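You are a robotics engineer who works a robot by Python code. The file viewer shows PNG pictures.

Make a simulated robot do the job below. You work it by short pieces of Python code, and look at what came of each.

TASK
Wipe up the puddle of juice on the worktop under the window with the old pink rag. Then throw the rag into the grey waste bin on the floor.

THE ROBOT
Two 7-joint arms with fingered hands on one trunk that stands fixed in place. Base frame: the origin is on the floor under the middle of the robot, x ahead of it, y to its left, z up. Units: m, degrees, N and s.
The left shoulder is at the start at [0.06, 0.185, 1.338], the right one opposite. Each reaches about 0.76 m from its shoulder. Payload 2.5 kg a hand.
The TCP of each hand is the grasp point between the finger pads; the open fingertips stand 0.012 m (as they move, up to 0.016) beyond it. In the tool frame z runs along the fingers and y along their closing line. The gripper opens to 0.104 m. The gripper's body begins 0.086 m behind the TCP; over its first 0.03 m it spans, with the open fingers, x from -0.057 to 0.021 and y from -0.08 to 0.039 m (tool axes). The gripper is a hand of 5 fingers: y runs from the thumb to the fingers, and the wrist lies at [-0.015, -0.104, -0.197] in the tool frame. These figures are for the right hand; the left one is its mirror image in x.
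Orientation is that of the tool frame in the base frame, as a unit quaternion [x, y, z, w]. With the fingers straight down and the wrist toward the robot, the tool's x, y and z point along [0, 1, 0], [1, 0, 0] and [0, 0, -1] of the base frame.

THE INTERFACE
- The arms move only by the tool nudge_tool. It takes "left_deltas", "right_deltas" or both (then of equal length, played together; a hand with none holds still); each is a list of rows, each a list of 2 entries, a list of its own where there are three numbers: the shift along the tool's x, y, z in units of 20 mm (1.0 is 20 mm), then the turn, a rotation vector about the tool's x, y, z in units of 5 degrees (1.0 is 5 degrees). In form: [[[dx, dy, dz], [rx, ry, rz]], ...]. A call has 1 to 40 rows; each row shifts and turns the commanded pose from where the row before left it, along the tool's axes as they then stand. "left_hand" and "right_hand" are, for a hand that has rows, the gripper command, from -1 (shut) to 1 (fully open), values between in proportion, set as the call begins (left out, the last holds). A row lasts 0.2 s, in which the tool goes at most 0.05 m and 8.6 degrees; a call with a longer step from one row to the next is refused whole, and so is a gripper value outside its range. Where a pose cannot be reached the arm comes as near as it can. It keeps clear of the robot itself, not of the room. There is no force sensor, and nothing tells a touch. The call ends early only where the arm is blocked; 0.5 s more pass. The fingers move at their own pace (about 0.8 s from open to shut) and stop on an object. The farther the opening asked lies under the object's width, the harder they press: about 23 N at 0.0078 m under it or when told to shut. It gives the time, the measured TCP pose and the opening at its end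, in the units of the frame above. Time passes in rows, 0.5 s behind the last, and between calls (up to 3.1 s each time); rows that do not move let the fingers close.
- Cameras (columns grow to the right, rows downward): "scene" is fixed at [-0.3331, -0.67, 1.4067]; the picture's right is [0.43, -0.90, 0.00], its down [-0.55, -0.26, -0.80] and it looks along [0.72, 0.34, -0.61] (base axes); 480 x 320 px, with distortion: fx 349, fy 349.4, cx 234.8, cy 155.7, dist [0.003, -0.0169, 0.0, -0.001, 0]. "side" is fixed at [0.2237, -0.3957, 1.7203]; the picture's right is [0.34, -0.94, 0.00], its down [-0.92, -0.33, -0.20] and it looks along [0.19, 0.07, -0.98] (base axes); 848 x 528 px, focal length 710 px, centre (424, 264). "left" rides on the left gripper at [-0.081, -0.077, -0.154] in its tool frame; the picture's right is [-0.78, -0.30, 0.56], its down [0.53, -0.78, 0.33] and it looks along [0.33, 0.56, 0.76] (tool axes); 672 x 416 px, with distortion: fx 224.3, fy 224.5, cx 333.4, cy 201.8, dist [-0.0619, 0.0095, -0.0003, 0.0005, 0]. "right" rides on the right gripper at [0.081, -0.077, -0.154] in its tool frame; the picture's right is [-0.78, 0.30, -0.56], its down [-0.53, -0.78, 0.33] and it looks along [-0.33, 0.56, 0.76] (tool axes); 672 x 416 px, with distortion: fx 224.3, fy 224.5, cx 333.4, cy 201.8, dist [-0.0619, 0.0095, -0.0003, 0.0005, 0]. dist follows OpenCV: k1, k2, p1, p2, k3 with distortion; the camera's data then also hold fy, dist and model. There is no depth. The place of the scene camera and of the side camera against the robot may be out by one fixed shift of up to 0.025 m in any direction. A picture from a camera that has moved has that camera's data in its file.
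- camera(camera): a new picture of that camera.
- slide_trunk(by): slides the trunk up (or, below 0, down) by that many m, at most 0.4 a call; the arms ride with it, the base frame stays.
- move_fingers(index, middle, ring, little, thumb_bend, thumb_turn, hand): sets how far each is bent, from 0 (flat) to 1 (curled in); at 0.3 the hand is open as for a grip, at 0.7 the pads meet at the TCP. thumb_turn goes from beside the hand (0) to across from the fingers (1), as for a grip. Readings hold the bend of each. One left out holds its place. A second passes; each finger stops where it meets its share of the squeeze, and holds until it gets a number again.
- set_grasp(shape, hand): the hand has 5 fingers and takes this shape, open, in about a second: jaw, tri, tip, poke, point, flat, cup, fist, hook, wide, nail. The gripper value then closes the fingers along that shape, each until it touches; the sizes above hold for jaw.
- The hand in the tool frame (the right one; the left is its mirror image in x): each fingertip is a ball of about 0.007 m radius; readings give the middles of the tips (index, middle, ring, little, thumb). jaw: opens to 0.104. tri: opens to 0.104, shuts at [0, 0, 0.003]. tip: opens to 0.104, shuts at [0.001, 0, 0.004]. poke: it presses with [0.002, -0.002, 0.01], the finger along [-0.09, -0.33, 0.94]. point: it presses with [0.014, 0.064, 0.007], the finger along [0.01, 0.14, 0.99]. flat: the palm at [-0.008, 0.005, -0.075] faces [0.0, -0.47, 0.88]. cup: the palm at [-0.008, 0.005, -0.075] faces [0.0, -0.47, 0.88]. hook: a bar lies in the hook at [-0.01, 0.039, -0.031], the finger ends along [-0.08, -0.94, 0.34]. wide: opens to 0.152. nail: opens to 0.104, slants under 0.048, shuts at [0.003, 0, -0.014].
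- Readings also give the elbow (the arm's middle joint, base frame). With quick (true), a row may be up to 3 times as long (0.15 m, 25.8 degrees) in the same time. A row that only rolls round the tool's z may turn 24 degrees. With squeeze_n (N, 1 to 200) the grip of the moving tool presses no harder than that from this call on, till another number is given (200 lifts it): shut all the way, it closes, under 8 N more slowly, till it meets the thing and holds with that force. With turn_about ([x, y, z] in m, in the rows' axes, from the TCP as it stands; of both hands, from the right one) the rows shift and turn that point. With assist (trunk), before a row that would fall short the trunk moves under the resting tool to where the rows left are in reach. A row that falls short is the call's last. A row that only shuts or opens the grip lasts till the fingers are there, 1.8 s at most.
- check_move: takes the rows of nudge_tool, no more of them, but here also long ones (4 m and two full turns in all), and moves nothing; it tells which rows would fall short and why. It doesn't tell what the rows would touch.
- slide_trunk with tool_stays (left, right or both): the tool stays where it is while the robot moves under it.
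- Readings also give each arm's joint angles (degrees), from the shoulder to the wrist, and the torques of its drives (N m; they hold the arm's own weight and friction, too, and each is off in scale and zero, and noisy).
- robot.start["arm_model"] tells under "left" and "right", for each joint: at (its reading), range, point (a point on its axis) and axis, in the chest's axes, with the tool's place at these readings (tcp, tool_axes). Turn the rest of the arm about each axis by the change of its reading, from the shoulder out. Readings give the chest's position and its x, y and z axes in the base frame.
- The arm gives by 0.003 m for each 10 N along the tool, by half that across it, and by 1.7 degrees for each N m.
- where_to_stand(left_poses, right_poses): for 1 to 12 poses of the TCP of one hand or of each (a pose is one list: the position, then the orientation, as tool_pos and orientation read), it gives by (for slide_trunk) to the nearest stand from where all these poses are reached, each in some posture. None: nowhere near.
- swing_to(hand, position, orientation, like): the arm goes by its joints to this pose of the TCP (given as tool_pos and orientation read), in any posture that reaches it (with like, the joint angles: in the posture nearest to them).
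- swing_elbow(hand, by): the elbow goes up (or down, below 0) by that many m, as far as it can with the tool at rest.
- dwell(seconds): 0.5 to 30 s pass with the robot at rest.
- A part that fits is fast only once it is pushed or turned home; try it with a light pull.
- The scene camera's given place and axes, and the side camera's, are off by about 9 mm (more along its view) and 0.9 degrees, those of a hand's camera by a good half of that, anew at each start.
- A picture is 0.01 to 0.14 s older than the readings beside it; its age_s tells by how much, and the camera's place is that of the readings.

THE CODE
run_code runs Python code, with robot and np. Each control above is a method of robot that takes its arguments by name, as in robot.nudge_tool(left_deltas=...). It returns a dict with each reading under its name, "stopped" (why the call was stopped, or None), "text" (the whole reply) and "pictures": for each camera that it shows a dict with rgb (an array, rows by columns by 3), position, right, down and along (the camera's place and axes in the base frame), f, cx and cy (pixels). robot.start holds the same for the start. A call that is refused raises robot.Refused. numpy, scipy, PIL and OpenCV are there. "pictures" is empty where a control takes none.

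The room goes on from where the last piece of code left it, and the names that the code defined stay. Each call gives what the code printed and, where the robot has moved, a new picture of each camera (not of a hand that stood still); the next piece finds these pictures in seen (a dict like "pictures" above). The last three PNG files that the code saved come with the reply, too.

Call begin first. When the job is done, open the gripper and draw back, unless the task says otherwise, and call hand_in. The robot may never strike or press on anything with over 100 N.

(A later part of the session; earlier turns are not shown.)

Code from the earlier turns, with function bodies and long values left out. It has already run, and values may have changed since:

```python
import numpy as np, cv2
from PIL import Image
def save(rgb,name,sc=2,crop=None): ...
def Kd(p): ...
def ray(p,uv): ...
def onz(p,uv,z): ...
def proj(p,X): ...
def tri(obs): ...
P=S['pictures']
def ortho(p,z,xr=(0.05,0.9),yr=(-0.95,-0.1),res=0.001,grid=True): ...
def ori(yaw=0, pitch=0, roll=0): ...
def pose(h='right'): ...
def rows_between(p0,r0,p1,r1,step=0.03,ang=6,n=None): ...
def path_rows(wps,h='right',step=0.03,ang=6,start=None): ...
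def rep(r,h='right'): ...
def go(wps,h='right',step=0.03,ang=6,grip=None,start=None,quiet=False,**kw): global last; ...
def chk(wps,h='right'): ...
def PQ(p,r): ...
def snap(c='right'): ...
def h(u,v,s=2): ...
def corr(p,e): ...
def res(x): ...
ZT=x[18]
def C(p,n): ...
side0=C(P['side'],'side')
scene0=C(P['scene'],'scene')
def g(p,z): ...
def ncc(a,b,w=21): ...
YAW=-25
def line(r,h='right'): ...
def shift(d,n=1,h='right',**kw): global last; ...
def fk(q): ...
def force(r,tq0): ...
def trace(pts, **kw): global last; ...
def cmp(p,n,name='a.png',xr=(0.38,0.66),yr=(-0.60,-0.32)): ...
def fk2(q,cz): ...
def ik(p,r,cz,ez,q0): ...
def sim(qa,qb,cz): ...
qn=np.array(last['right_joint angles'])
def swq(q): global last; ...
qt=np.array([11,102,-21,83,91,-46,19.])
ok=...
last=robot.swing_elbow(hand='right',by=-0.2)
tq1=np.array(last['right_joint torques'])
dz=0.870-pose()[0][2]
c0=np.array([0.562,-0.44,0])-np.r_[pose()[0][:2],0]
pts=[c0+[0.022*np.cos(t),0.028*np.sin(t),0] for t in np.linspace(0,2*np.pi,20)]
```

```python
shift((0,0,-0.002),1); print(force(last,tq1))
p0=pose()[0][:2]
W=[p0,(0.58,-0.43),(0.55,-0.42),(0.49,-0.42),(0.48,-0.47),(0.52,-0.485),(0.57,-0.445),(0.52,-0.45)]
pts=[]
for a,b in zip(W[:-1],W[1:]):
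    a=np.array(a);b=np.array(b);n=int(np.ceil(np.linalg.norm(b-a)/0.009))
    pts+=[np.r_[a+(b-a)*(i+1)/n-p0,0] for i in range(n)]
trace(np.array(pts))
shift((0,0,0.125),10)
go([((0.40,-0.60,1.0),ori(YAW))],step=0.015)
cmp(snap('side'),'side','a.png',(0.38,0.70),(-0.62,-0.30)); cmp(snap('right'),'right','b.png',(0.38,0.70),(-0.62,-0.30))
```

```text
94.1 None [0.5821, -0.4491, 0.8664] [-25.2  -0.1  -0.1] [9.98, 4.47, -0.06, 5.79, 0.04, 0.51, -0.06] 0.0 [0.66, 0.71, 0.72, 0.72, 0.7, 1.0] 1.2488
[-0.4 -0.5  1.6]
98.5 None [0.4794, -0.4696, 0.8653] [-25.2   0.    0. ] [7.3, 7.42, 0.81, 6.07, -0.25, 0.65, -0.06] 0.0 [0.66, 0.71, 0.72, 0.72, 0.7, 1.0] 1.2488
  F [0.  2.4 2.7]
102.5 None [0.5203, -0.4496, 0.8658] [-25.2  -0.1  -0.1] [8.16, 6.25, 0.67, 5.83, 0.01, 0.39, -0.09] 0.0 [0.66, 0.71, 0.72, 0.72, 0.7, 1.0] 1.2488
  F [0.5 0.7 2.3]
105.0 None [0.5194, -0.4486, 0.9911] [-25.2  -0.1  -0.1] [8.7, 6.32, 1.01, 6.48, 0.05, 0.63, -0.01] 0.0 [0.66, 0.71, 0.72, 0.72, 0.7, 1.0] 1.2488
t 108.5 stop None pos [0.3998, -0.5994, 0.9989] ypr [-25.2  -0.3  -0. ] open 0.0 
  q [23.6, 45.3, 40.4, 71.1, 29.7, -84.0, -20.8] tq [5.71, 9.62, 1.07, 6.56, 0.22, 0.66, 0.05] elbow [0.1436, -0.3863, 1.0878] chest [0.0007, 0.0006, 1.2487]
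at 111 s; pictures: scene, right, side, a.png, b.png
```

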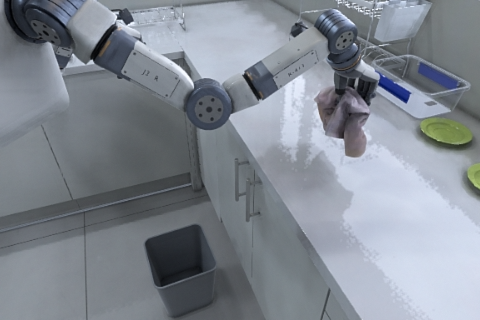

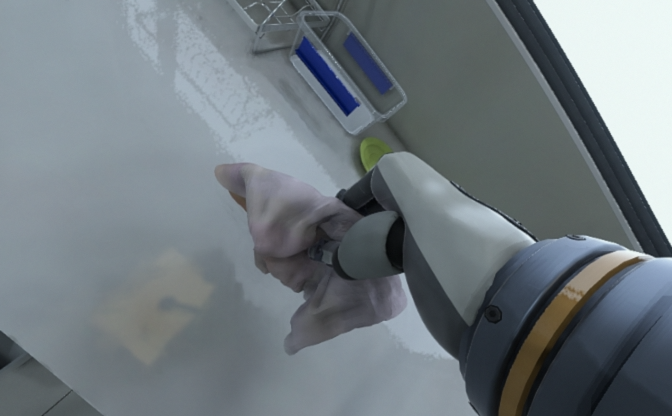

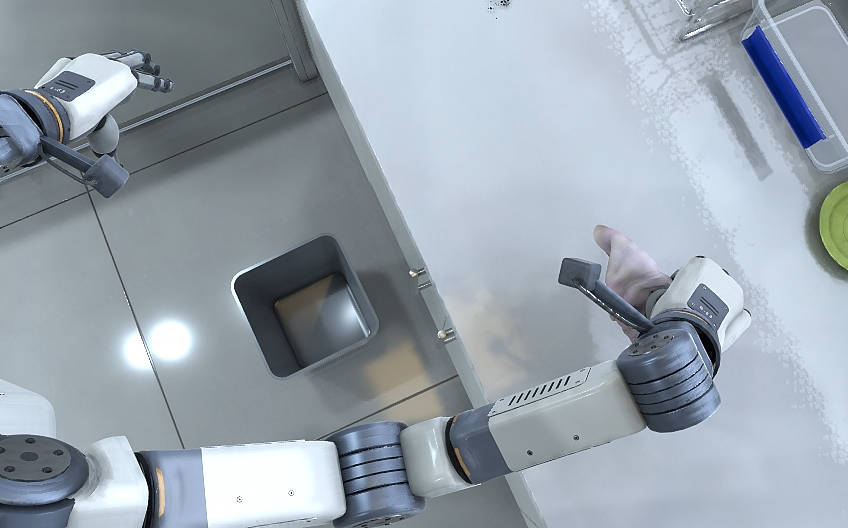

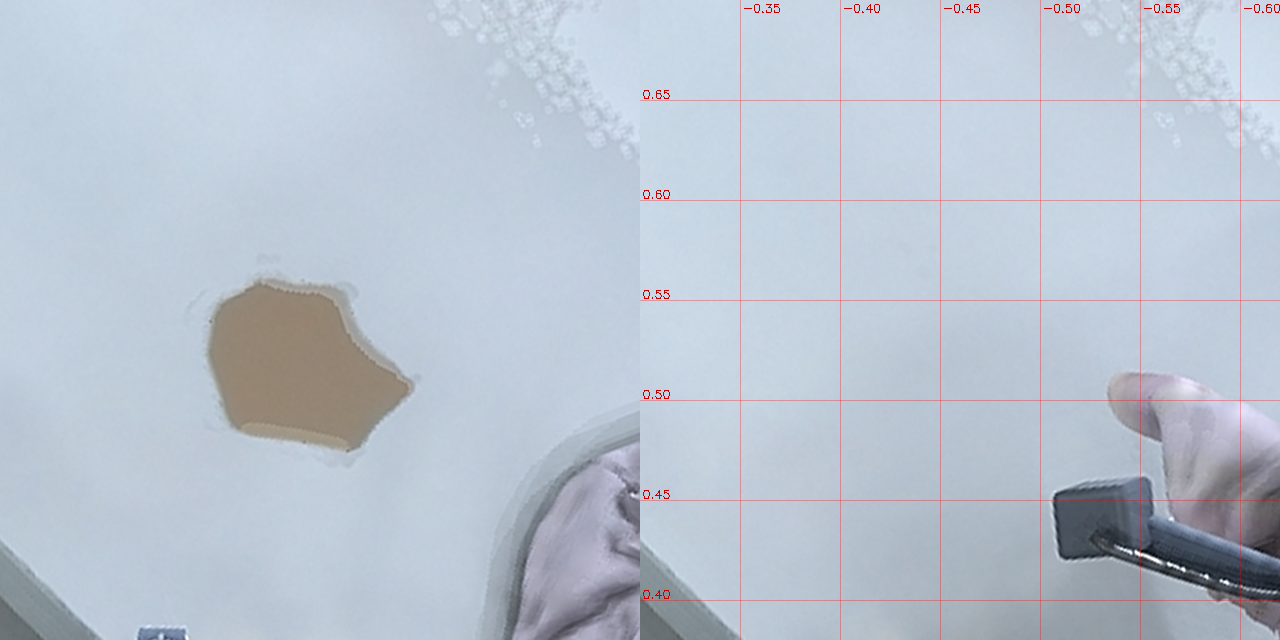

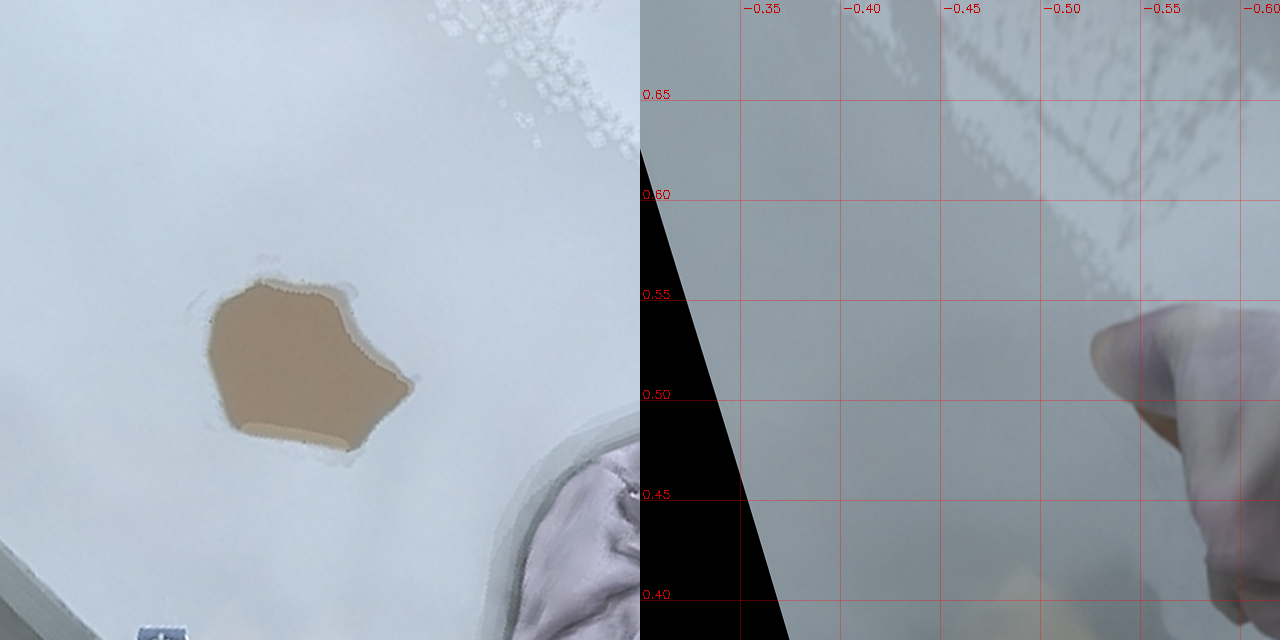

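```python
r0=C(P['right'],'right')
cs=[tri([(side0,a),(scene0,b),(r0,c)]) for a,b,c in [((331,235),(198,225),(172,202)),((234,280),(146,241),(96,216)),((277,378),(157,287),(112,278)),((377,331),(215,267),(189,256))]]
for c in cs: print(c)
BIN=np.mean([c[0] for c in cs],0); print('bin',BIN)
print(pose('left')[0])
chk([((0.32,0.24,0.97),ori(10))],'left')
go([((0.32,0.24,0.97),ori(10))],'left',step=0.025)
```

```text
(array([ 0.4828, -0.1056,  0.2633]), [0.0035, 0.0051, 0.0038])
(array([0.3208, 0.0456, 0.2633]), [0.0046, 0.0082, 0.0061])
(array([ 0.171 , -0.1155,  0.2654]), [0.0039, 0.0071, 0.004])
(array([ 0.3294, -0.2703,  0.2716]), [0.0021, 0.0031, 0.0011])
bin [ 0.326   -0.11145  0.2659 ]
[ 0.3835 -0.0128  0.9988]
left hand would fall short: row 2, 3 (row 2: joint 4 at its end (1 is at the shoulder); short by 0.029 m and 1.0 degrees; the last pose is in reach with the trunk moved by 0.05 m; with assist the robot looks for a place from which the rows are in reach)
left fingertips at the last pose, as now bent (base frame): [[0.378, 0.245, 0.967], [0.376, 0.262, 0.966], [0.375, 0.278, 0.97], [0.369, 0.293, 0.989], [0.262, 0.23, 0.968]]
t 112.8 stop None pos [0.349, 0.1297, 0.9843] ypr [5.7 0.1 0.1] open 0.1036 
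  q [6.2, 15.3, -22.4, 143.9, -2.4, -111.5, 30.5] tq [4.83, 1.13, 0.25, 2.78, -0.53, 0.47, -0.02] elbow [0.1072, 0.25, 0.9898] chest [0.0012, -0.0012, 1.2494]
at 113 s; pictures: scene, left, side
```

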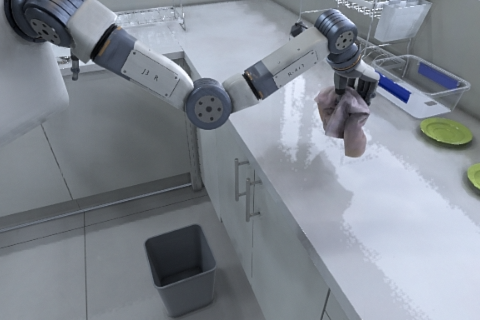

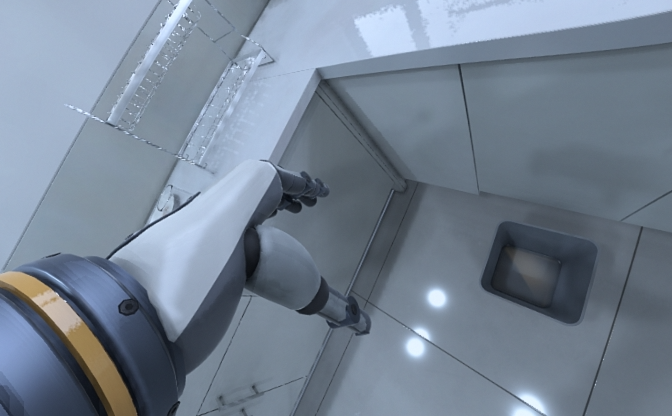

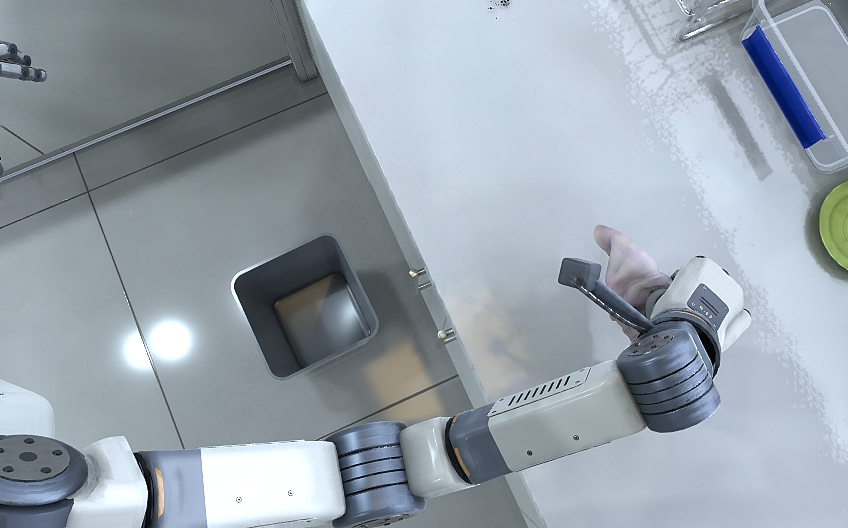

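```python
w=[((0.39,0.26,0.95),ori(10))]
chk(w,'left'); go(w,'left',step=0.025)
last=robot.slide_trunk(by=0.09); rep(last)
chk([((0.38,-0.40,1.02),ori(-20)),((0.33,-0.12,0.98),ori(0)),((0.33,-0.115,0.70),ori(0))])
```

```text
every row is in reach
left fingertips at the last pose, as now bent (base frame): [[0.448, 0.265, 0.945], [0.446, 0.282, 0.944], [0.444, 0.299, 0.948], [0.438, 0.313, 0.967], [0.332, 0.25, 0.946]]
t 114.8 stop None pos [0.3891, 0.2605, 0.9478] ypr [10.   0.3 -0.2] open 0.1036 
  q [-2.8, 26.2, 6.1, 130.6, 18.4, -91.5, 20.5] tq [3.91, 3.42, 1.16, 3.76, -0.4, 0.7, 0.02] elbow [0.067, 0.3056, 1.0089] chest [0.001, -0.0012, 1.2494]
t 116.5 stop None pos [0.4004, -0.5994, 1.0876] ypr [-25.2   0.1  -0.1] open 0.0 
  q [23.8, 44.9, 40.6, 71.1, 29.1, -84.0, -21.0] tq [6.65, 10.58, 0.81, 6.89, 0.36, 0.5, 0.08] elbow [0.147, -0.3865, 1.1759] chest [-0.0004, -0.0006, 1.3378]
every row is in reach
right fingertips at the last pose, as now bent (base frame): [[0.338, -0.109, 0.697], [0.332, -0.127, 0.698], [0.33, -0.143, 0.701], [0.332, -0.157, 0.714], [0.322, -0.115, 0.698]]
at 117 s; pictures: scene, right, left, side
```

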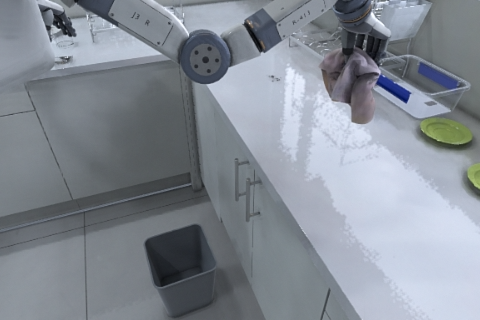

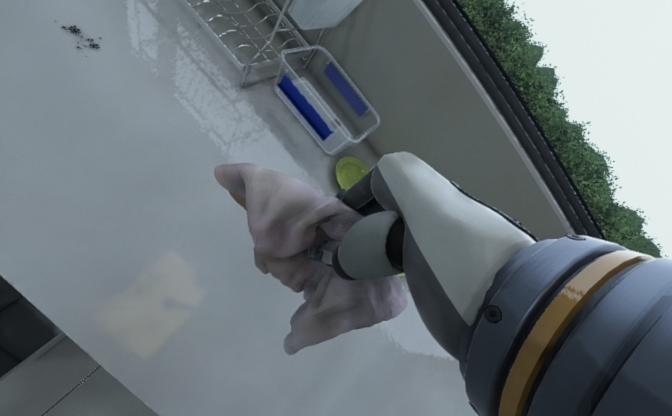

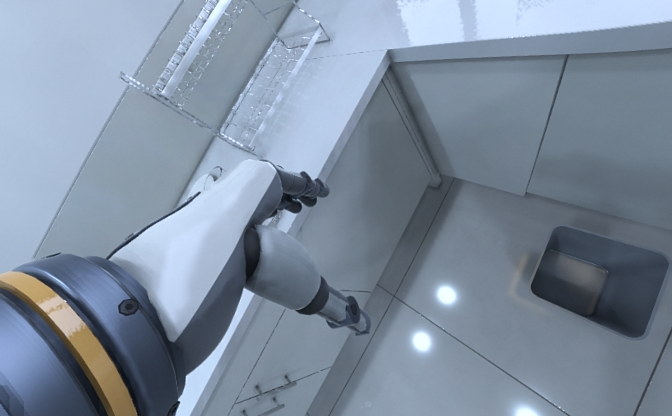

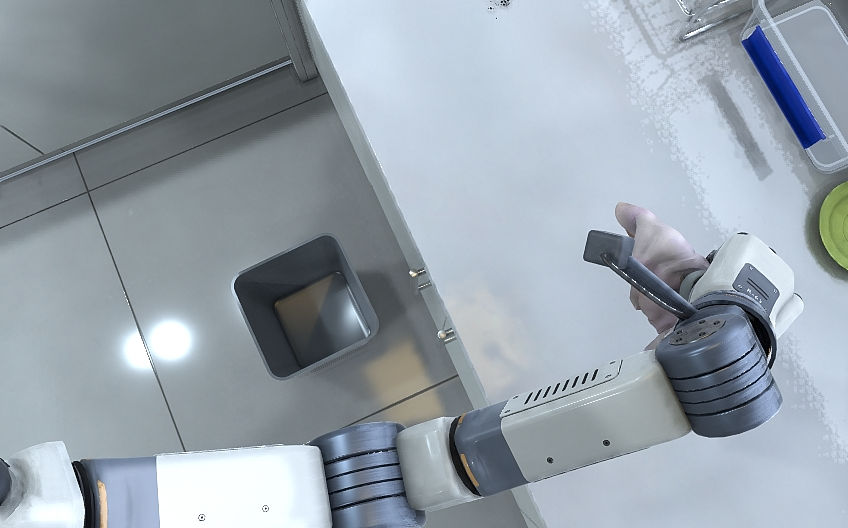

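```python
go([((0.38,-0.40,1.03),ori(-20)),((0.33,-0.12,0.98),ori(0))],step=0.018)
if not last['stopped'] and np.linalg.norm(pose()[0]-[0.33,-0.12,0.98])<0.02:
    go([((0.33,-0.115,0.72),ori(0))],step=0.02)
sp=snap('side')
a=ortho(C(sp,'side'),ZT,(0.2,0.75),(-0.80,-0.25),0.0006,False)
Image.fromarray(a).save('a.png')
f=a.astype(float); hp=f-cv2.GaussianBlur(f,(0,0),25); Image.fromarray(np.clip(128+6*cv2.GaussianBlur(hp,(0,0),1.5),0,255).astype(np.uint8)).save('b.png')
```

```text
t 123.4 stop None pos [0.331, -0.1206, 0.9807] ypr [0.  0.1 0.1] open 0.0 
  q [-15.5, 12.7, -19.7, 135.7, -8.1, -82.7, 23.0] tq [2.41, 0.3, 0.54, 6.8, -0.21, 0.68, 0.01] elbow [0.0086, -0.2387, 1.0801] chest [-0.0011, -0.0009, 1.3392]
t 127.1 stop None pos [0.3296, -0.1144, 0.7216] ypr [ 0.  -0.2 -0.2] open 0.0 
  q [-9.2, 9.6, -27.6, 71.1, -29.2, -28.7, 52.0] tq [2.74, 0.45, 0.28, 6.43, -0.33, 0.4, 0.0] elbow [0.0351, -0.2232, 1.0729] chest [-0.0011, -0.0009, 1.3388]
at 128 s; pictures: scene, right, side, a.png, b.png
```

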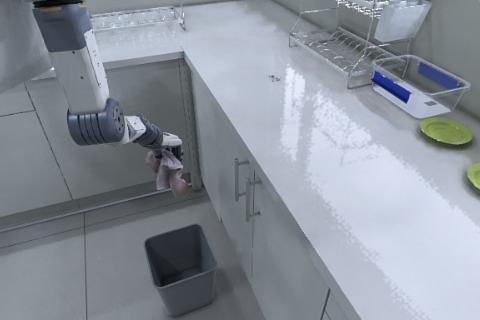

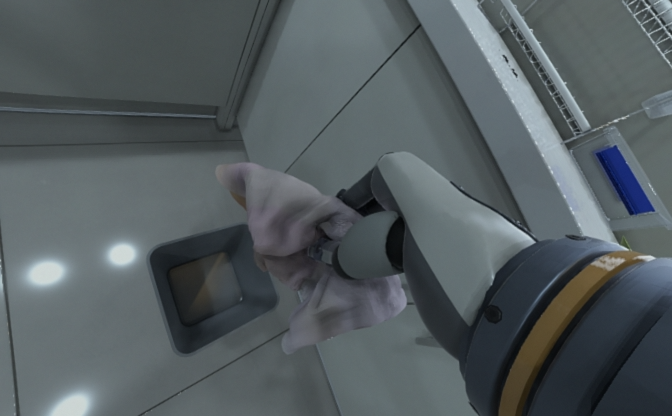

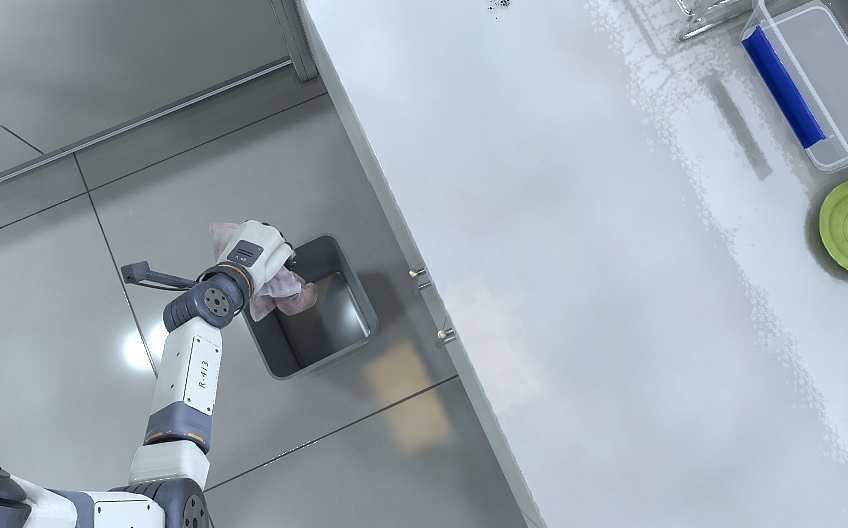

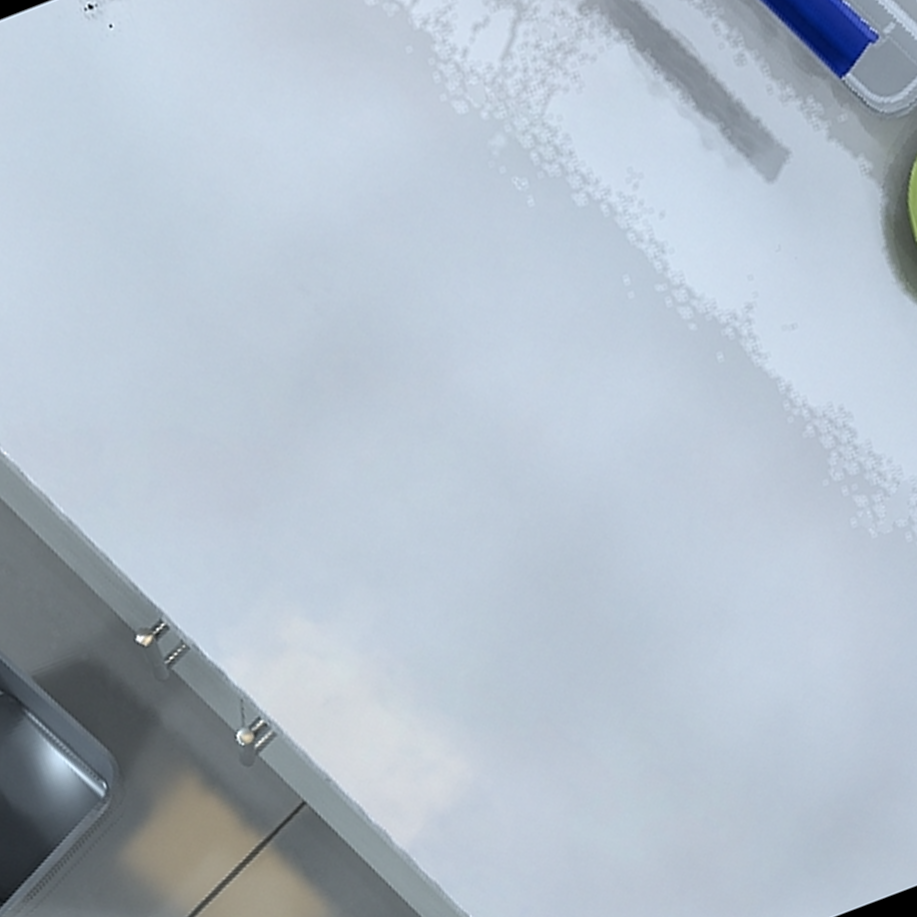

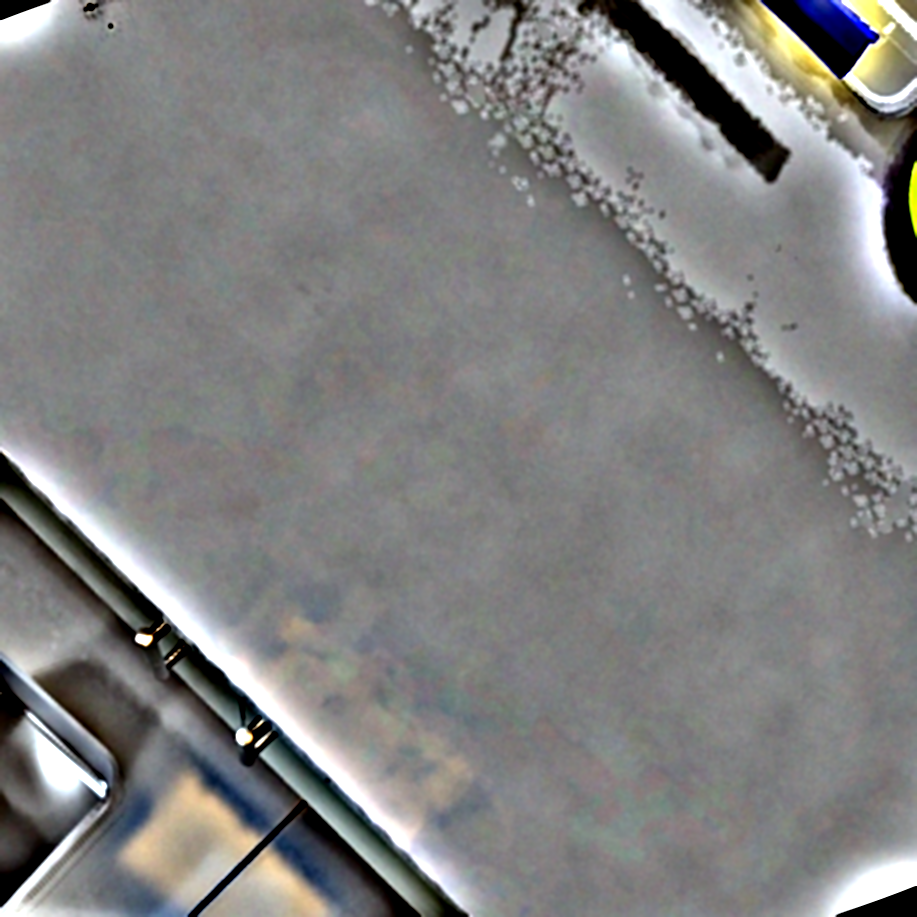

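```python
last=robot.slide_trunk(by=-0.15); rep(last)
if not last['stopped']:
    last=robot.slide_trunk(by=-0.15); rep(last)
print(last['left_tool_pos'])
save(snap('scene')['rgb'],'a.png',5,(110,170,270,320)); save(snap('side')['rgb'],'b.png',4,(190,190,420,420))
```

```text
t 130.9 stop None pos [0.3292, -0.1133, 0.5729] ypr [ 0.  -0.2 -0.2] open 0.0 
  q [-9.3, 9.6, -27.6, 71.1, -29.3, -28.8, 52.1] tq [3.66, -0.41, 0.38, 5.69, -0.45, 0.49, 0.08] elbow [0.0299, -0.2211, 0.9199] chest [-0.0004, 0.0002, 1.1892]
t 133.8 stop None pos [0.3298, -0.1127, 0.4214] ypr [ 0.  -0.2 -0.2] open 0.0 
  q [-9.0, 9.3, -27.6, 70.2, -30.0, -28.3, 52.7] tq [3.73, -0.44, 0.33, 5.63, -0.45, 0.47, 0.07] elbow [0.0354, -0.2194, 0.7721] chest [0.0007, 0.0004, 1.041]
[0.3888, 0.2621, 0.739]
at 135 s; pictures: scene, right, left, side, a.png, b.png
```

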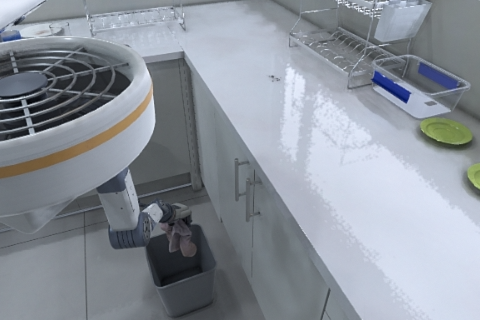

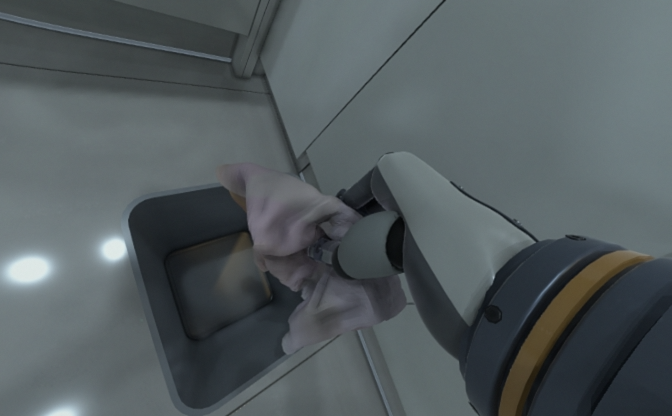

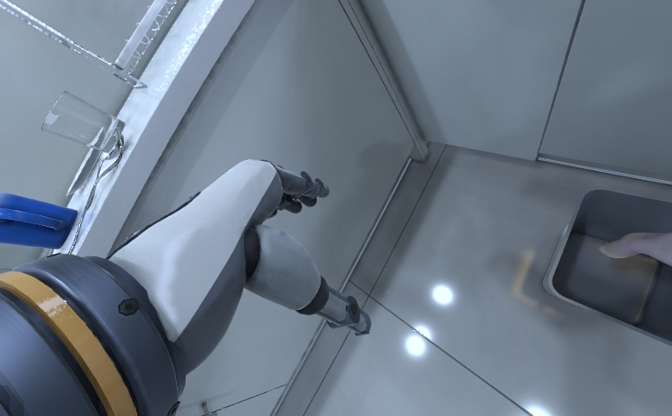

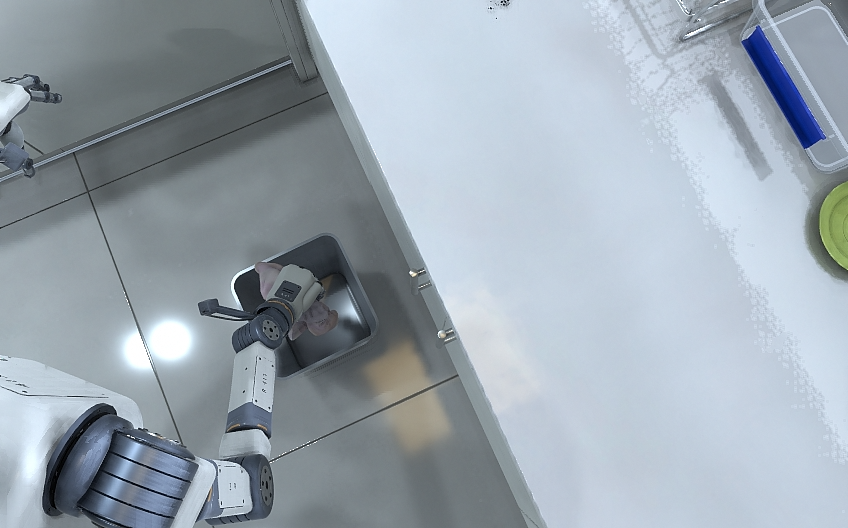

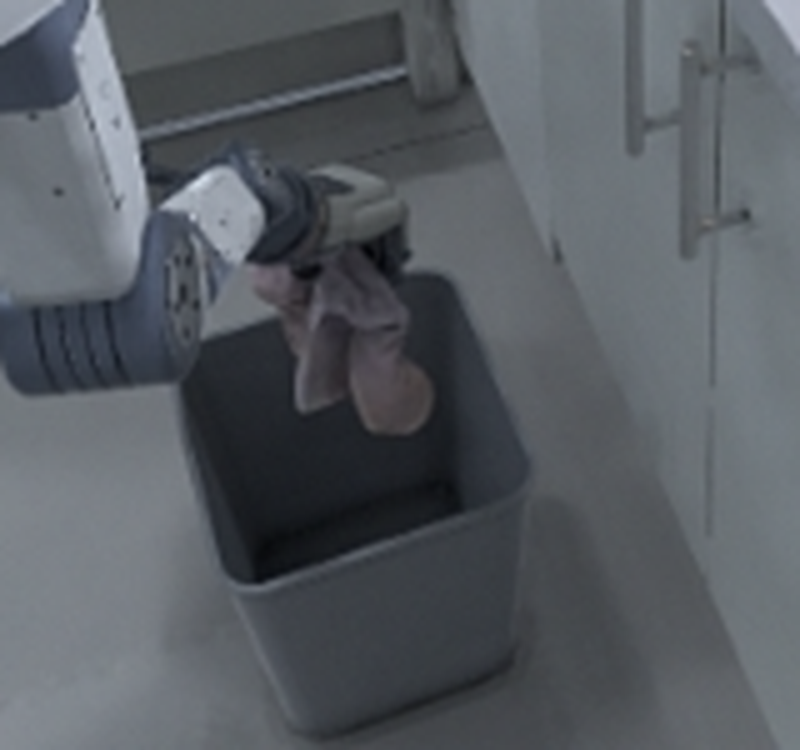

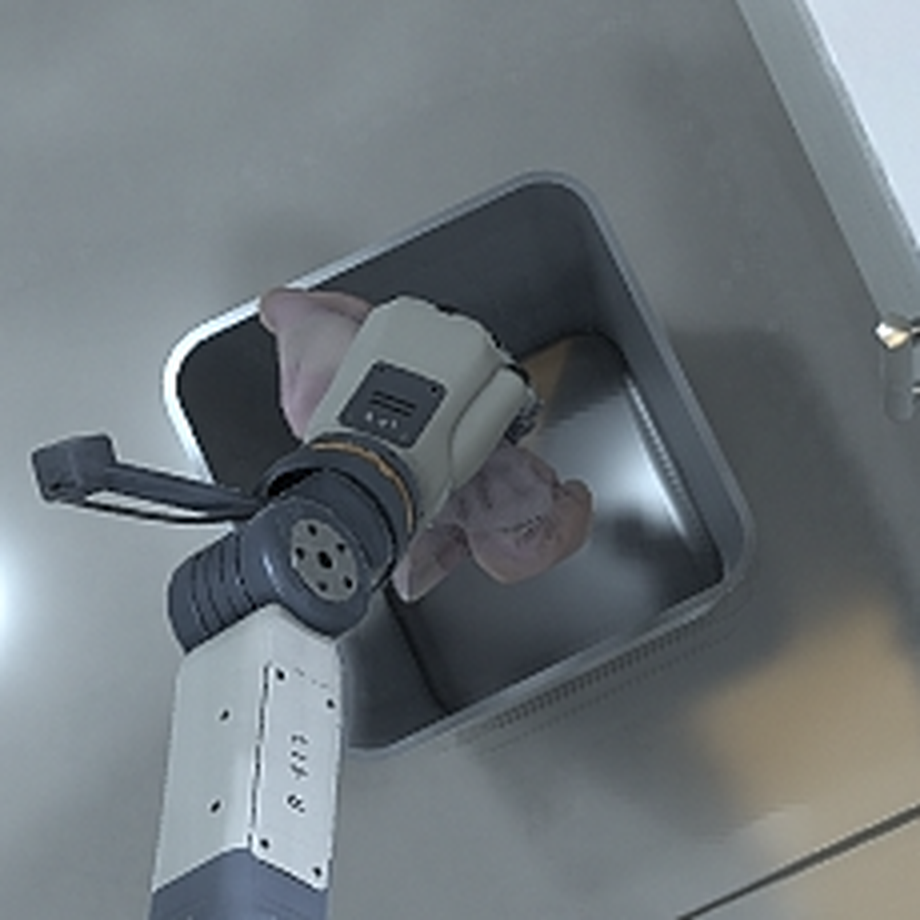

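```python
shift((-0.004,-0.003,0),1)
last=robot.slide_trunk(by=-0.12); rep(last)
save(snap('scene')['rgb'],'a.png',5,(110,170,270,320)); save(snap('side')['rgb'],'b.png',4,(190,190,420,420))
```

```text
135.3 None [0.3261, -0.1157, 0.4214] [ 0.  -0.2 -0.2] [2.99, 0.58, 0.23, 6.13, -0.31, 0.47, 0.04] 0.0 [0.66, 0.71, 0.72, 0.72, 0.7, 1.0] 1.041
t 137.9 stop None pos [0.326, -0.1168, 0.3025] ypr [ 0.  -0.2 -0.2] open 0.0 
  q [-9.9, 10.2, -27.7, 71.8, -29.3, -28.7, 52.4] tq [3.58, -0.23, 0.44, 5.67, -0.45, 0.47, 0.08] elbow [0.0291, -0.2236, 0.6528] chest [0.0007, -0.0002, 0.9196]
at 139 s; pictures: scene, right, left, side, a.png, b.png
```

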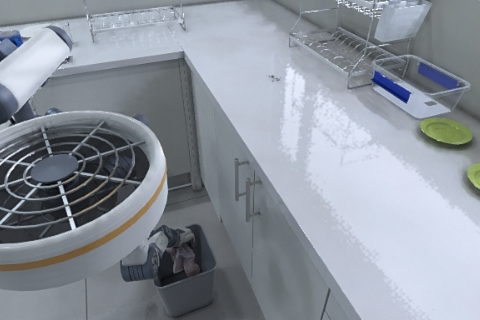

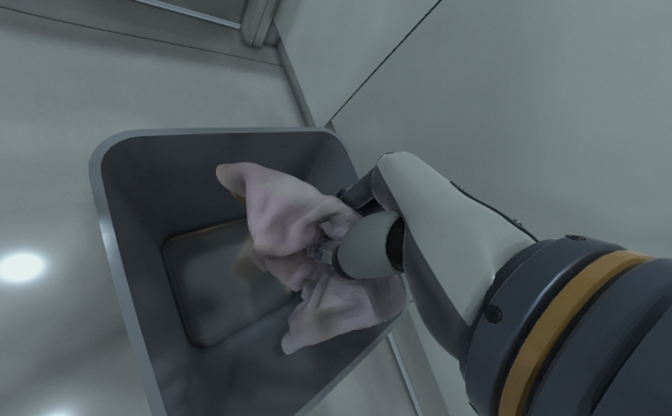

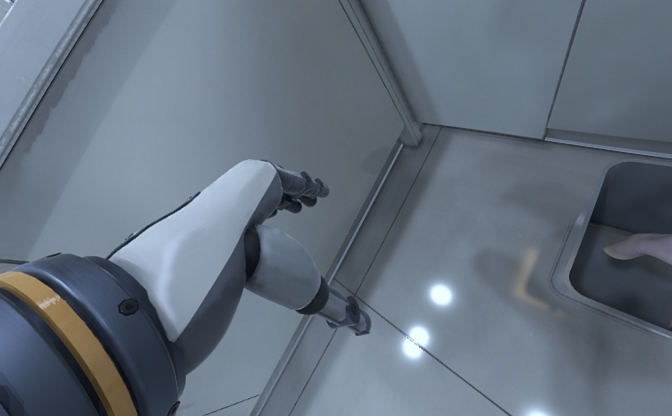

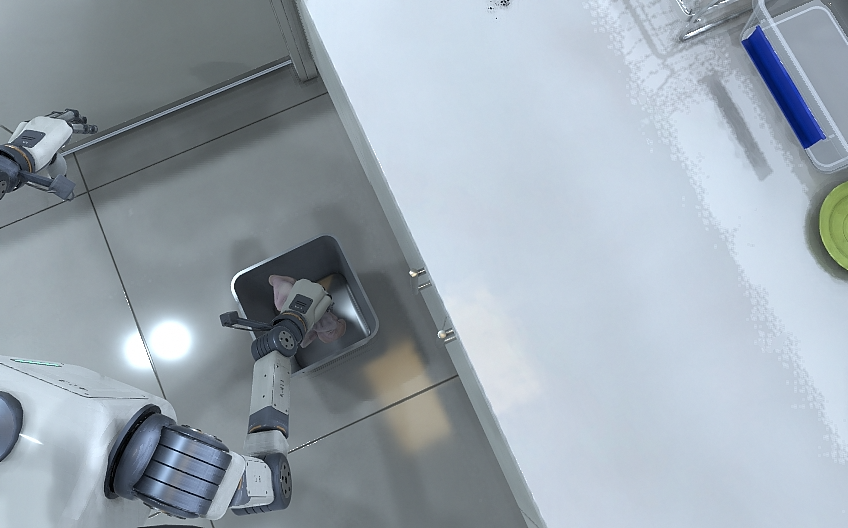

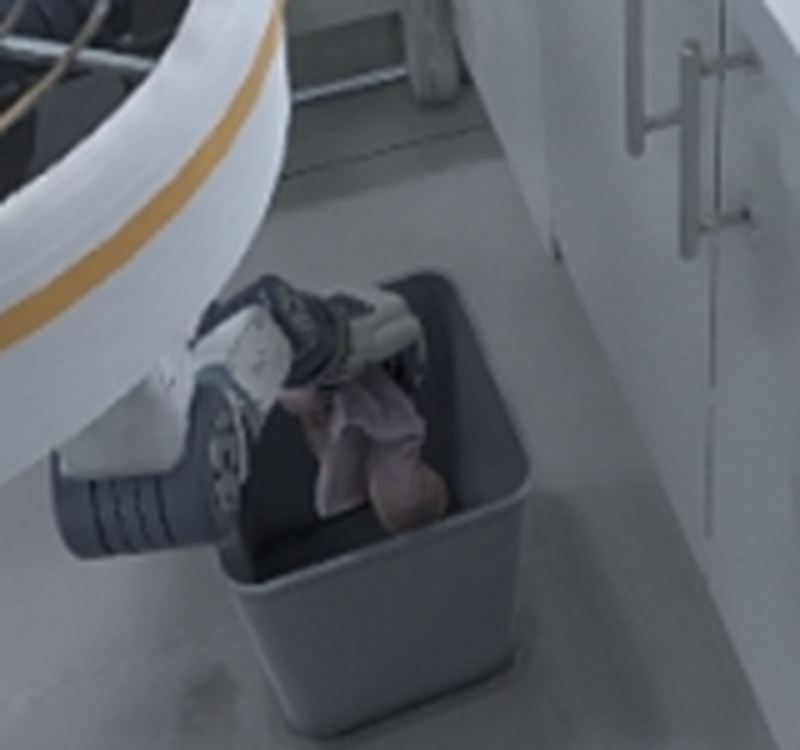

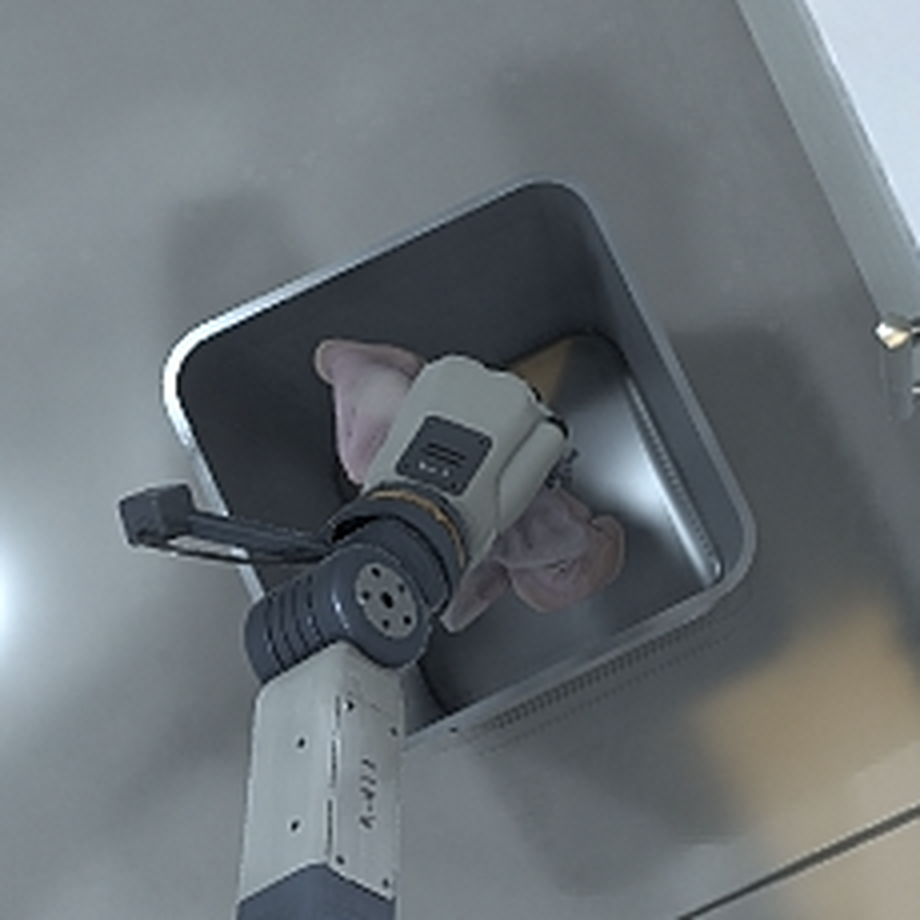

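```python
last=robot.nudge_tool(right_deltas=[[[0,0,0],[0,0,0]]]*5,right_hand=1); line(last)
last=robot.dwell(seconds=1.5)
```

```text
140.9 None [0.3262, -0.1168, 0.3022] [ 0.  -0.2 -0.2] [3.09, 0.03, 0.16, 5.92, -0.34, 0.41, 0.03] 0.1037 [0.3, 0.3, 0.3, 0.31, 0.3, 0.97] 0.9195
at 142 s; pictures: scene, right, side
```

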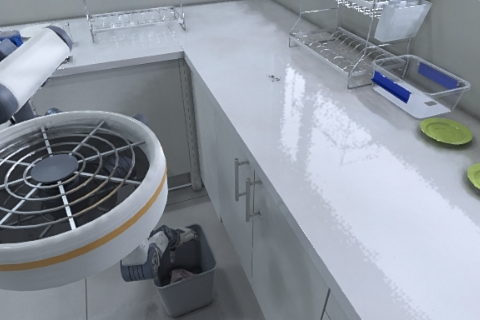

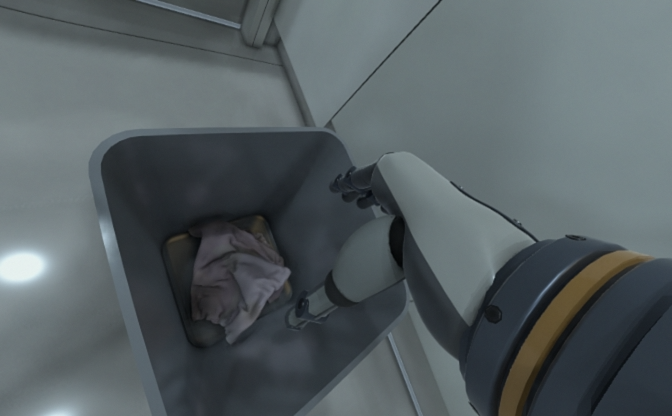

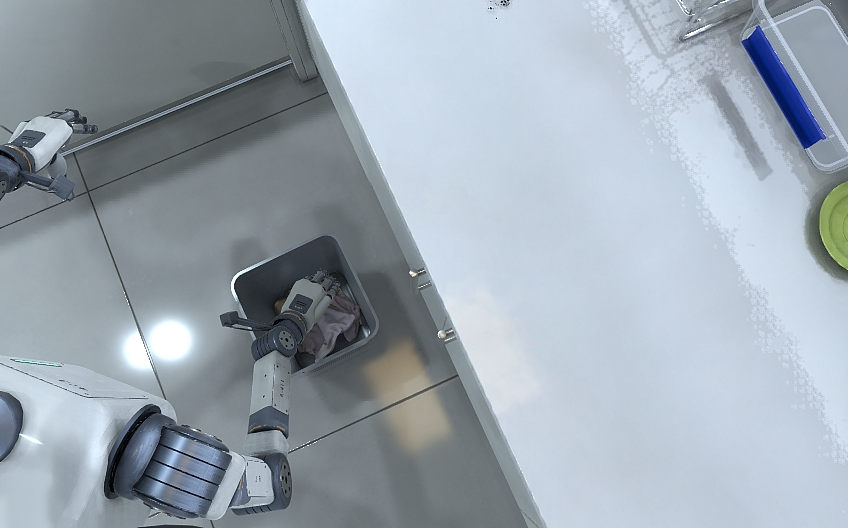

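```python
last=robot.slide_trunk(by=0.21); rep(last)
if not last['stopped']:
    last=robot.slide_trunk(by=0.21); rep(last)
w=[((0.33,-0.115,0.97),ori(0))]
chk(w); go(w,step=0.025)
s1=snap('side')['rgb']; c1=snap('scene')['rgb']
Image.fromarray(np.vstack([P['side']['rgb'],s1])).save('a.png')
save(np.hstack([P['scene']['rgb'],c1]),'b.png',1.6)
```

```text
t 145.6 stop None pos [0.3268, -0.1184, 0.5125] ypr [ 0.  -0.2 -0.2] open 0.1037 
  q [-10.0, 10.2, -27.6, 71.8, -29.3, -28.6, 52.3] tq [2.88, 0.7, -0.09, 6.32, -0.23, 0.33, -0.04] elbow [0.0314, -0.2259, 0.8625] chest [0.0006, -0.0004, 1.1284]
t 148.7 stop None pos [0.3249, -0.118, 0.721] ypr [ 0.  -0.2 -0.2] open 0.1037 
  q [-10.0, 10.3, -27.7, 72.2, -29.1, -28.9, 52.2] tq [2.61, 0.74, 0.02, 6.36, -0.25, 0.33, -0.04] elbow [0.0321, -0.2237, 1.069] chest [-0.0004, -0.0, 1.3371]
every row is in reach
right fingertips at the last pose, as now bent (base frame): [[0.39, -0.108, 0.969], [0.39, -0.125, 0.968], [0.391, -0.141, 0.972], [0.387, -0.157, 0.991], [0.272, -0.114, 0.97]]
t 151.1 stop None pos [0.331, -0.1149, 0.9731] ypr [ 0.  -0.2 -0.2] open 0.1037 
  q [-11.3, 21.8, -27.3, 134.2, -7.4, -82.7, 34.6] tq [3.61, 0.6, 0.93, 6.17, -0.41, 0.51, -0.04] elbow [0.027, -0.2775, 1.0843] chest [0.0012, 0.0001, 1.3381]
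at 151 s; pictures: scene, right, left, side, a.png, b.png
```

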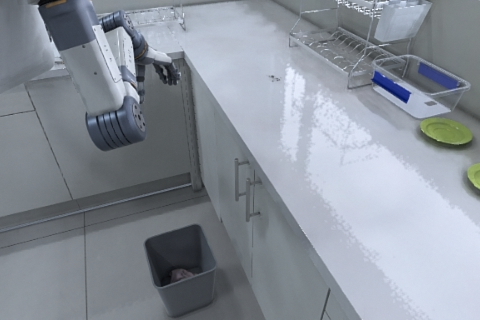

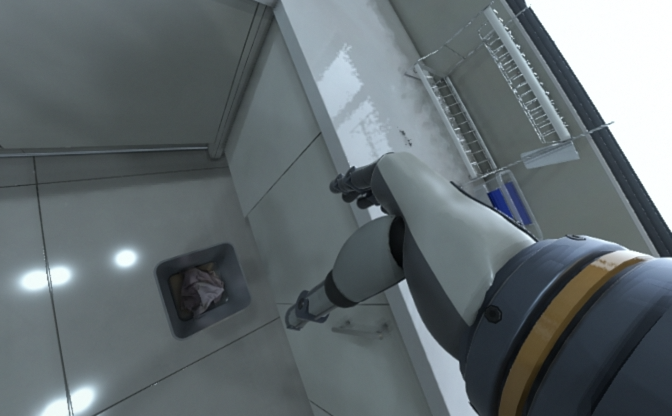

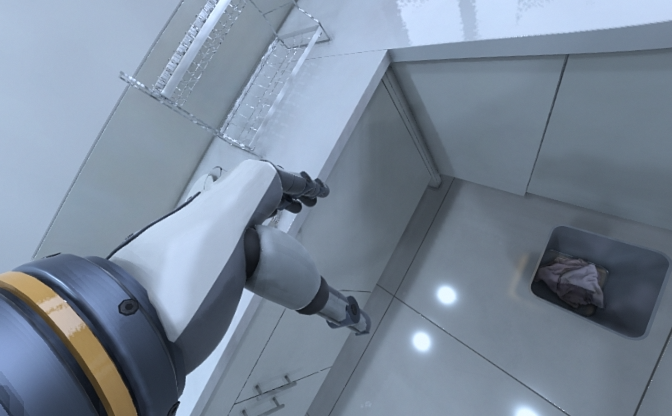

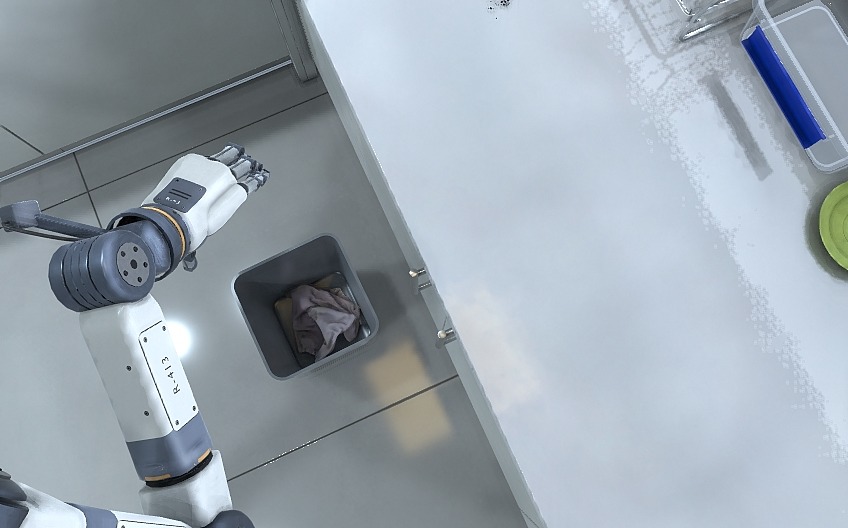

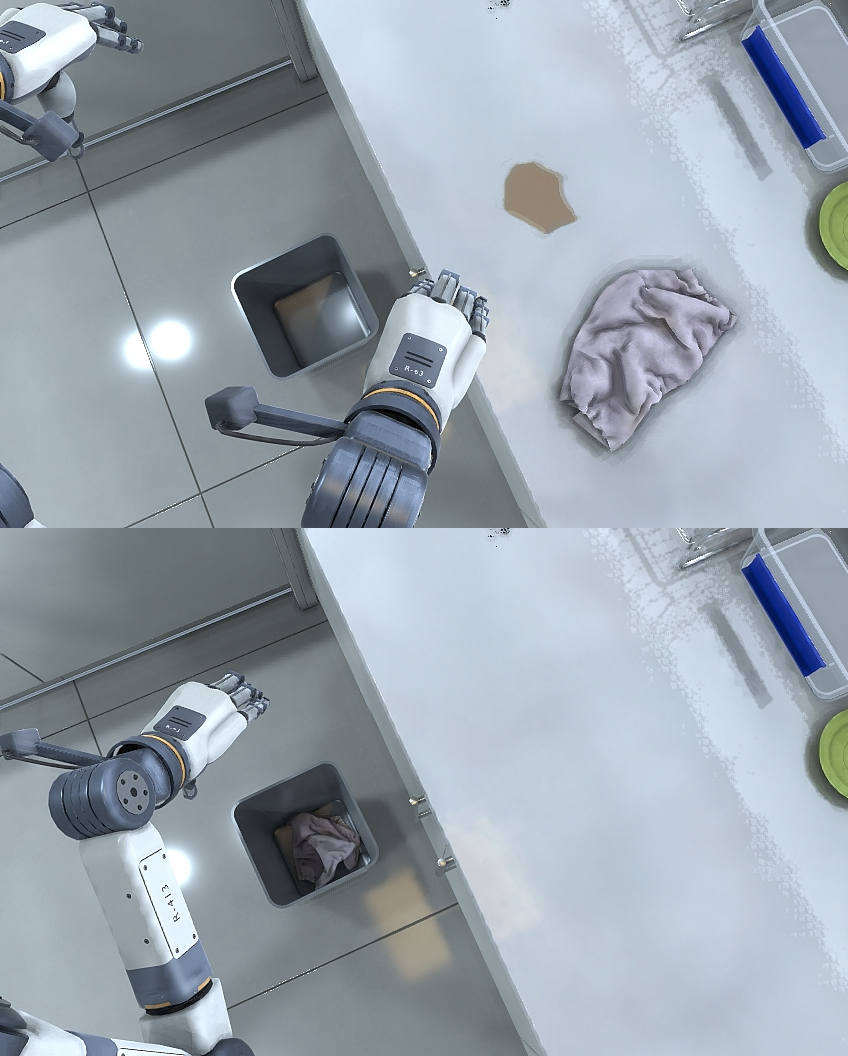

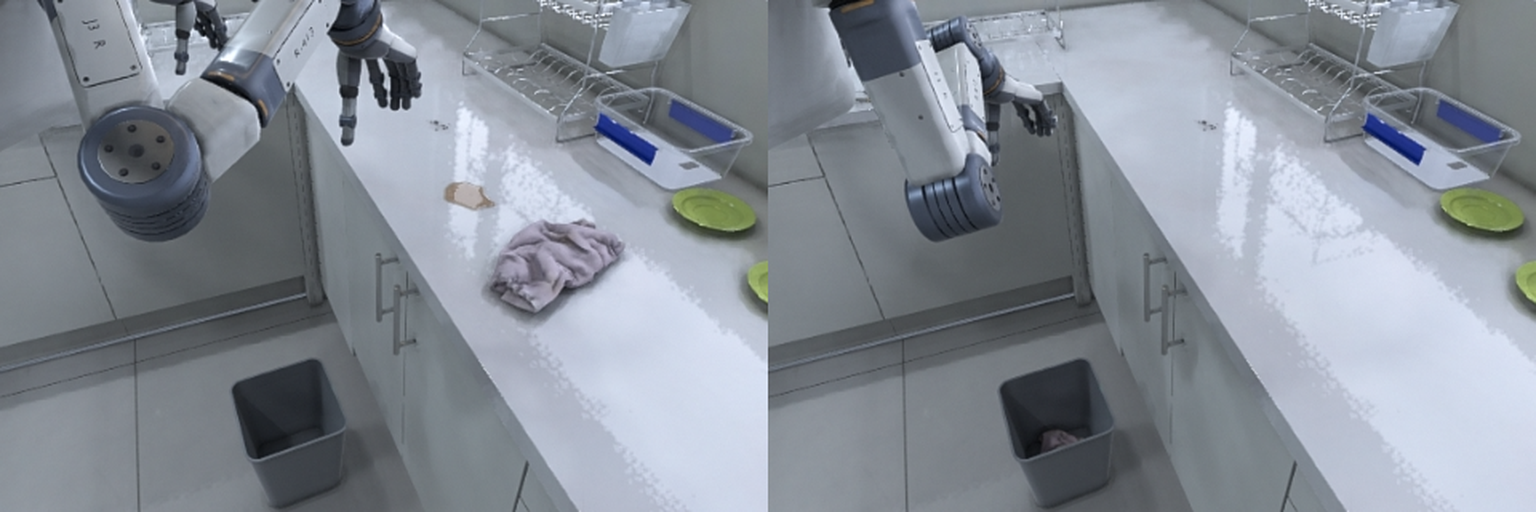

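Request:
hand_in()

```text
Handed in.
```

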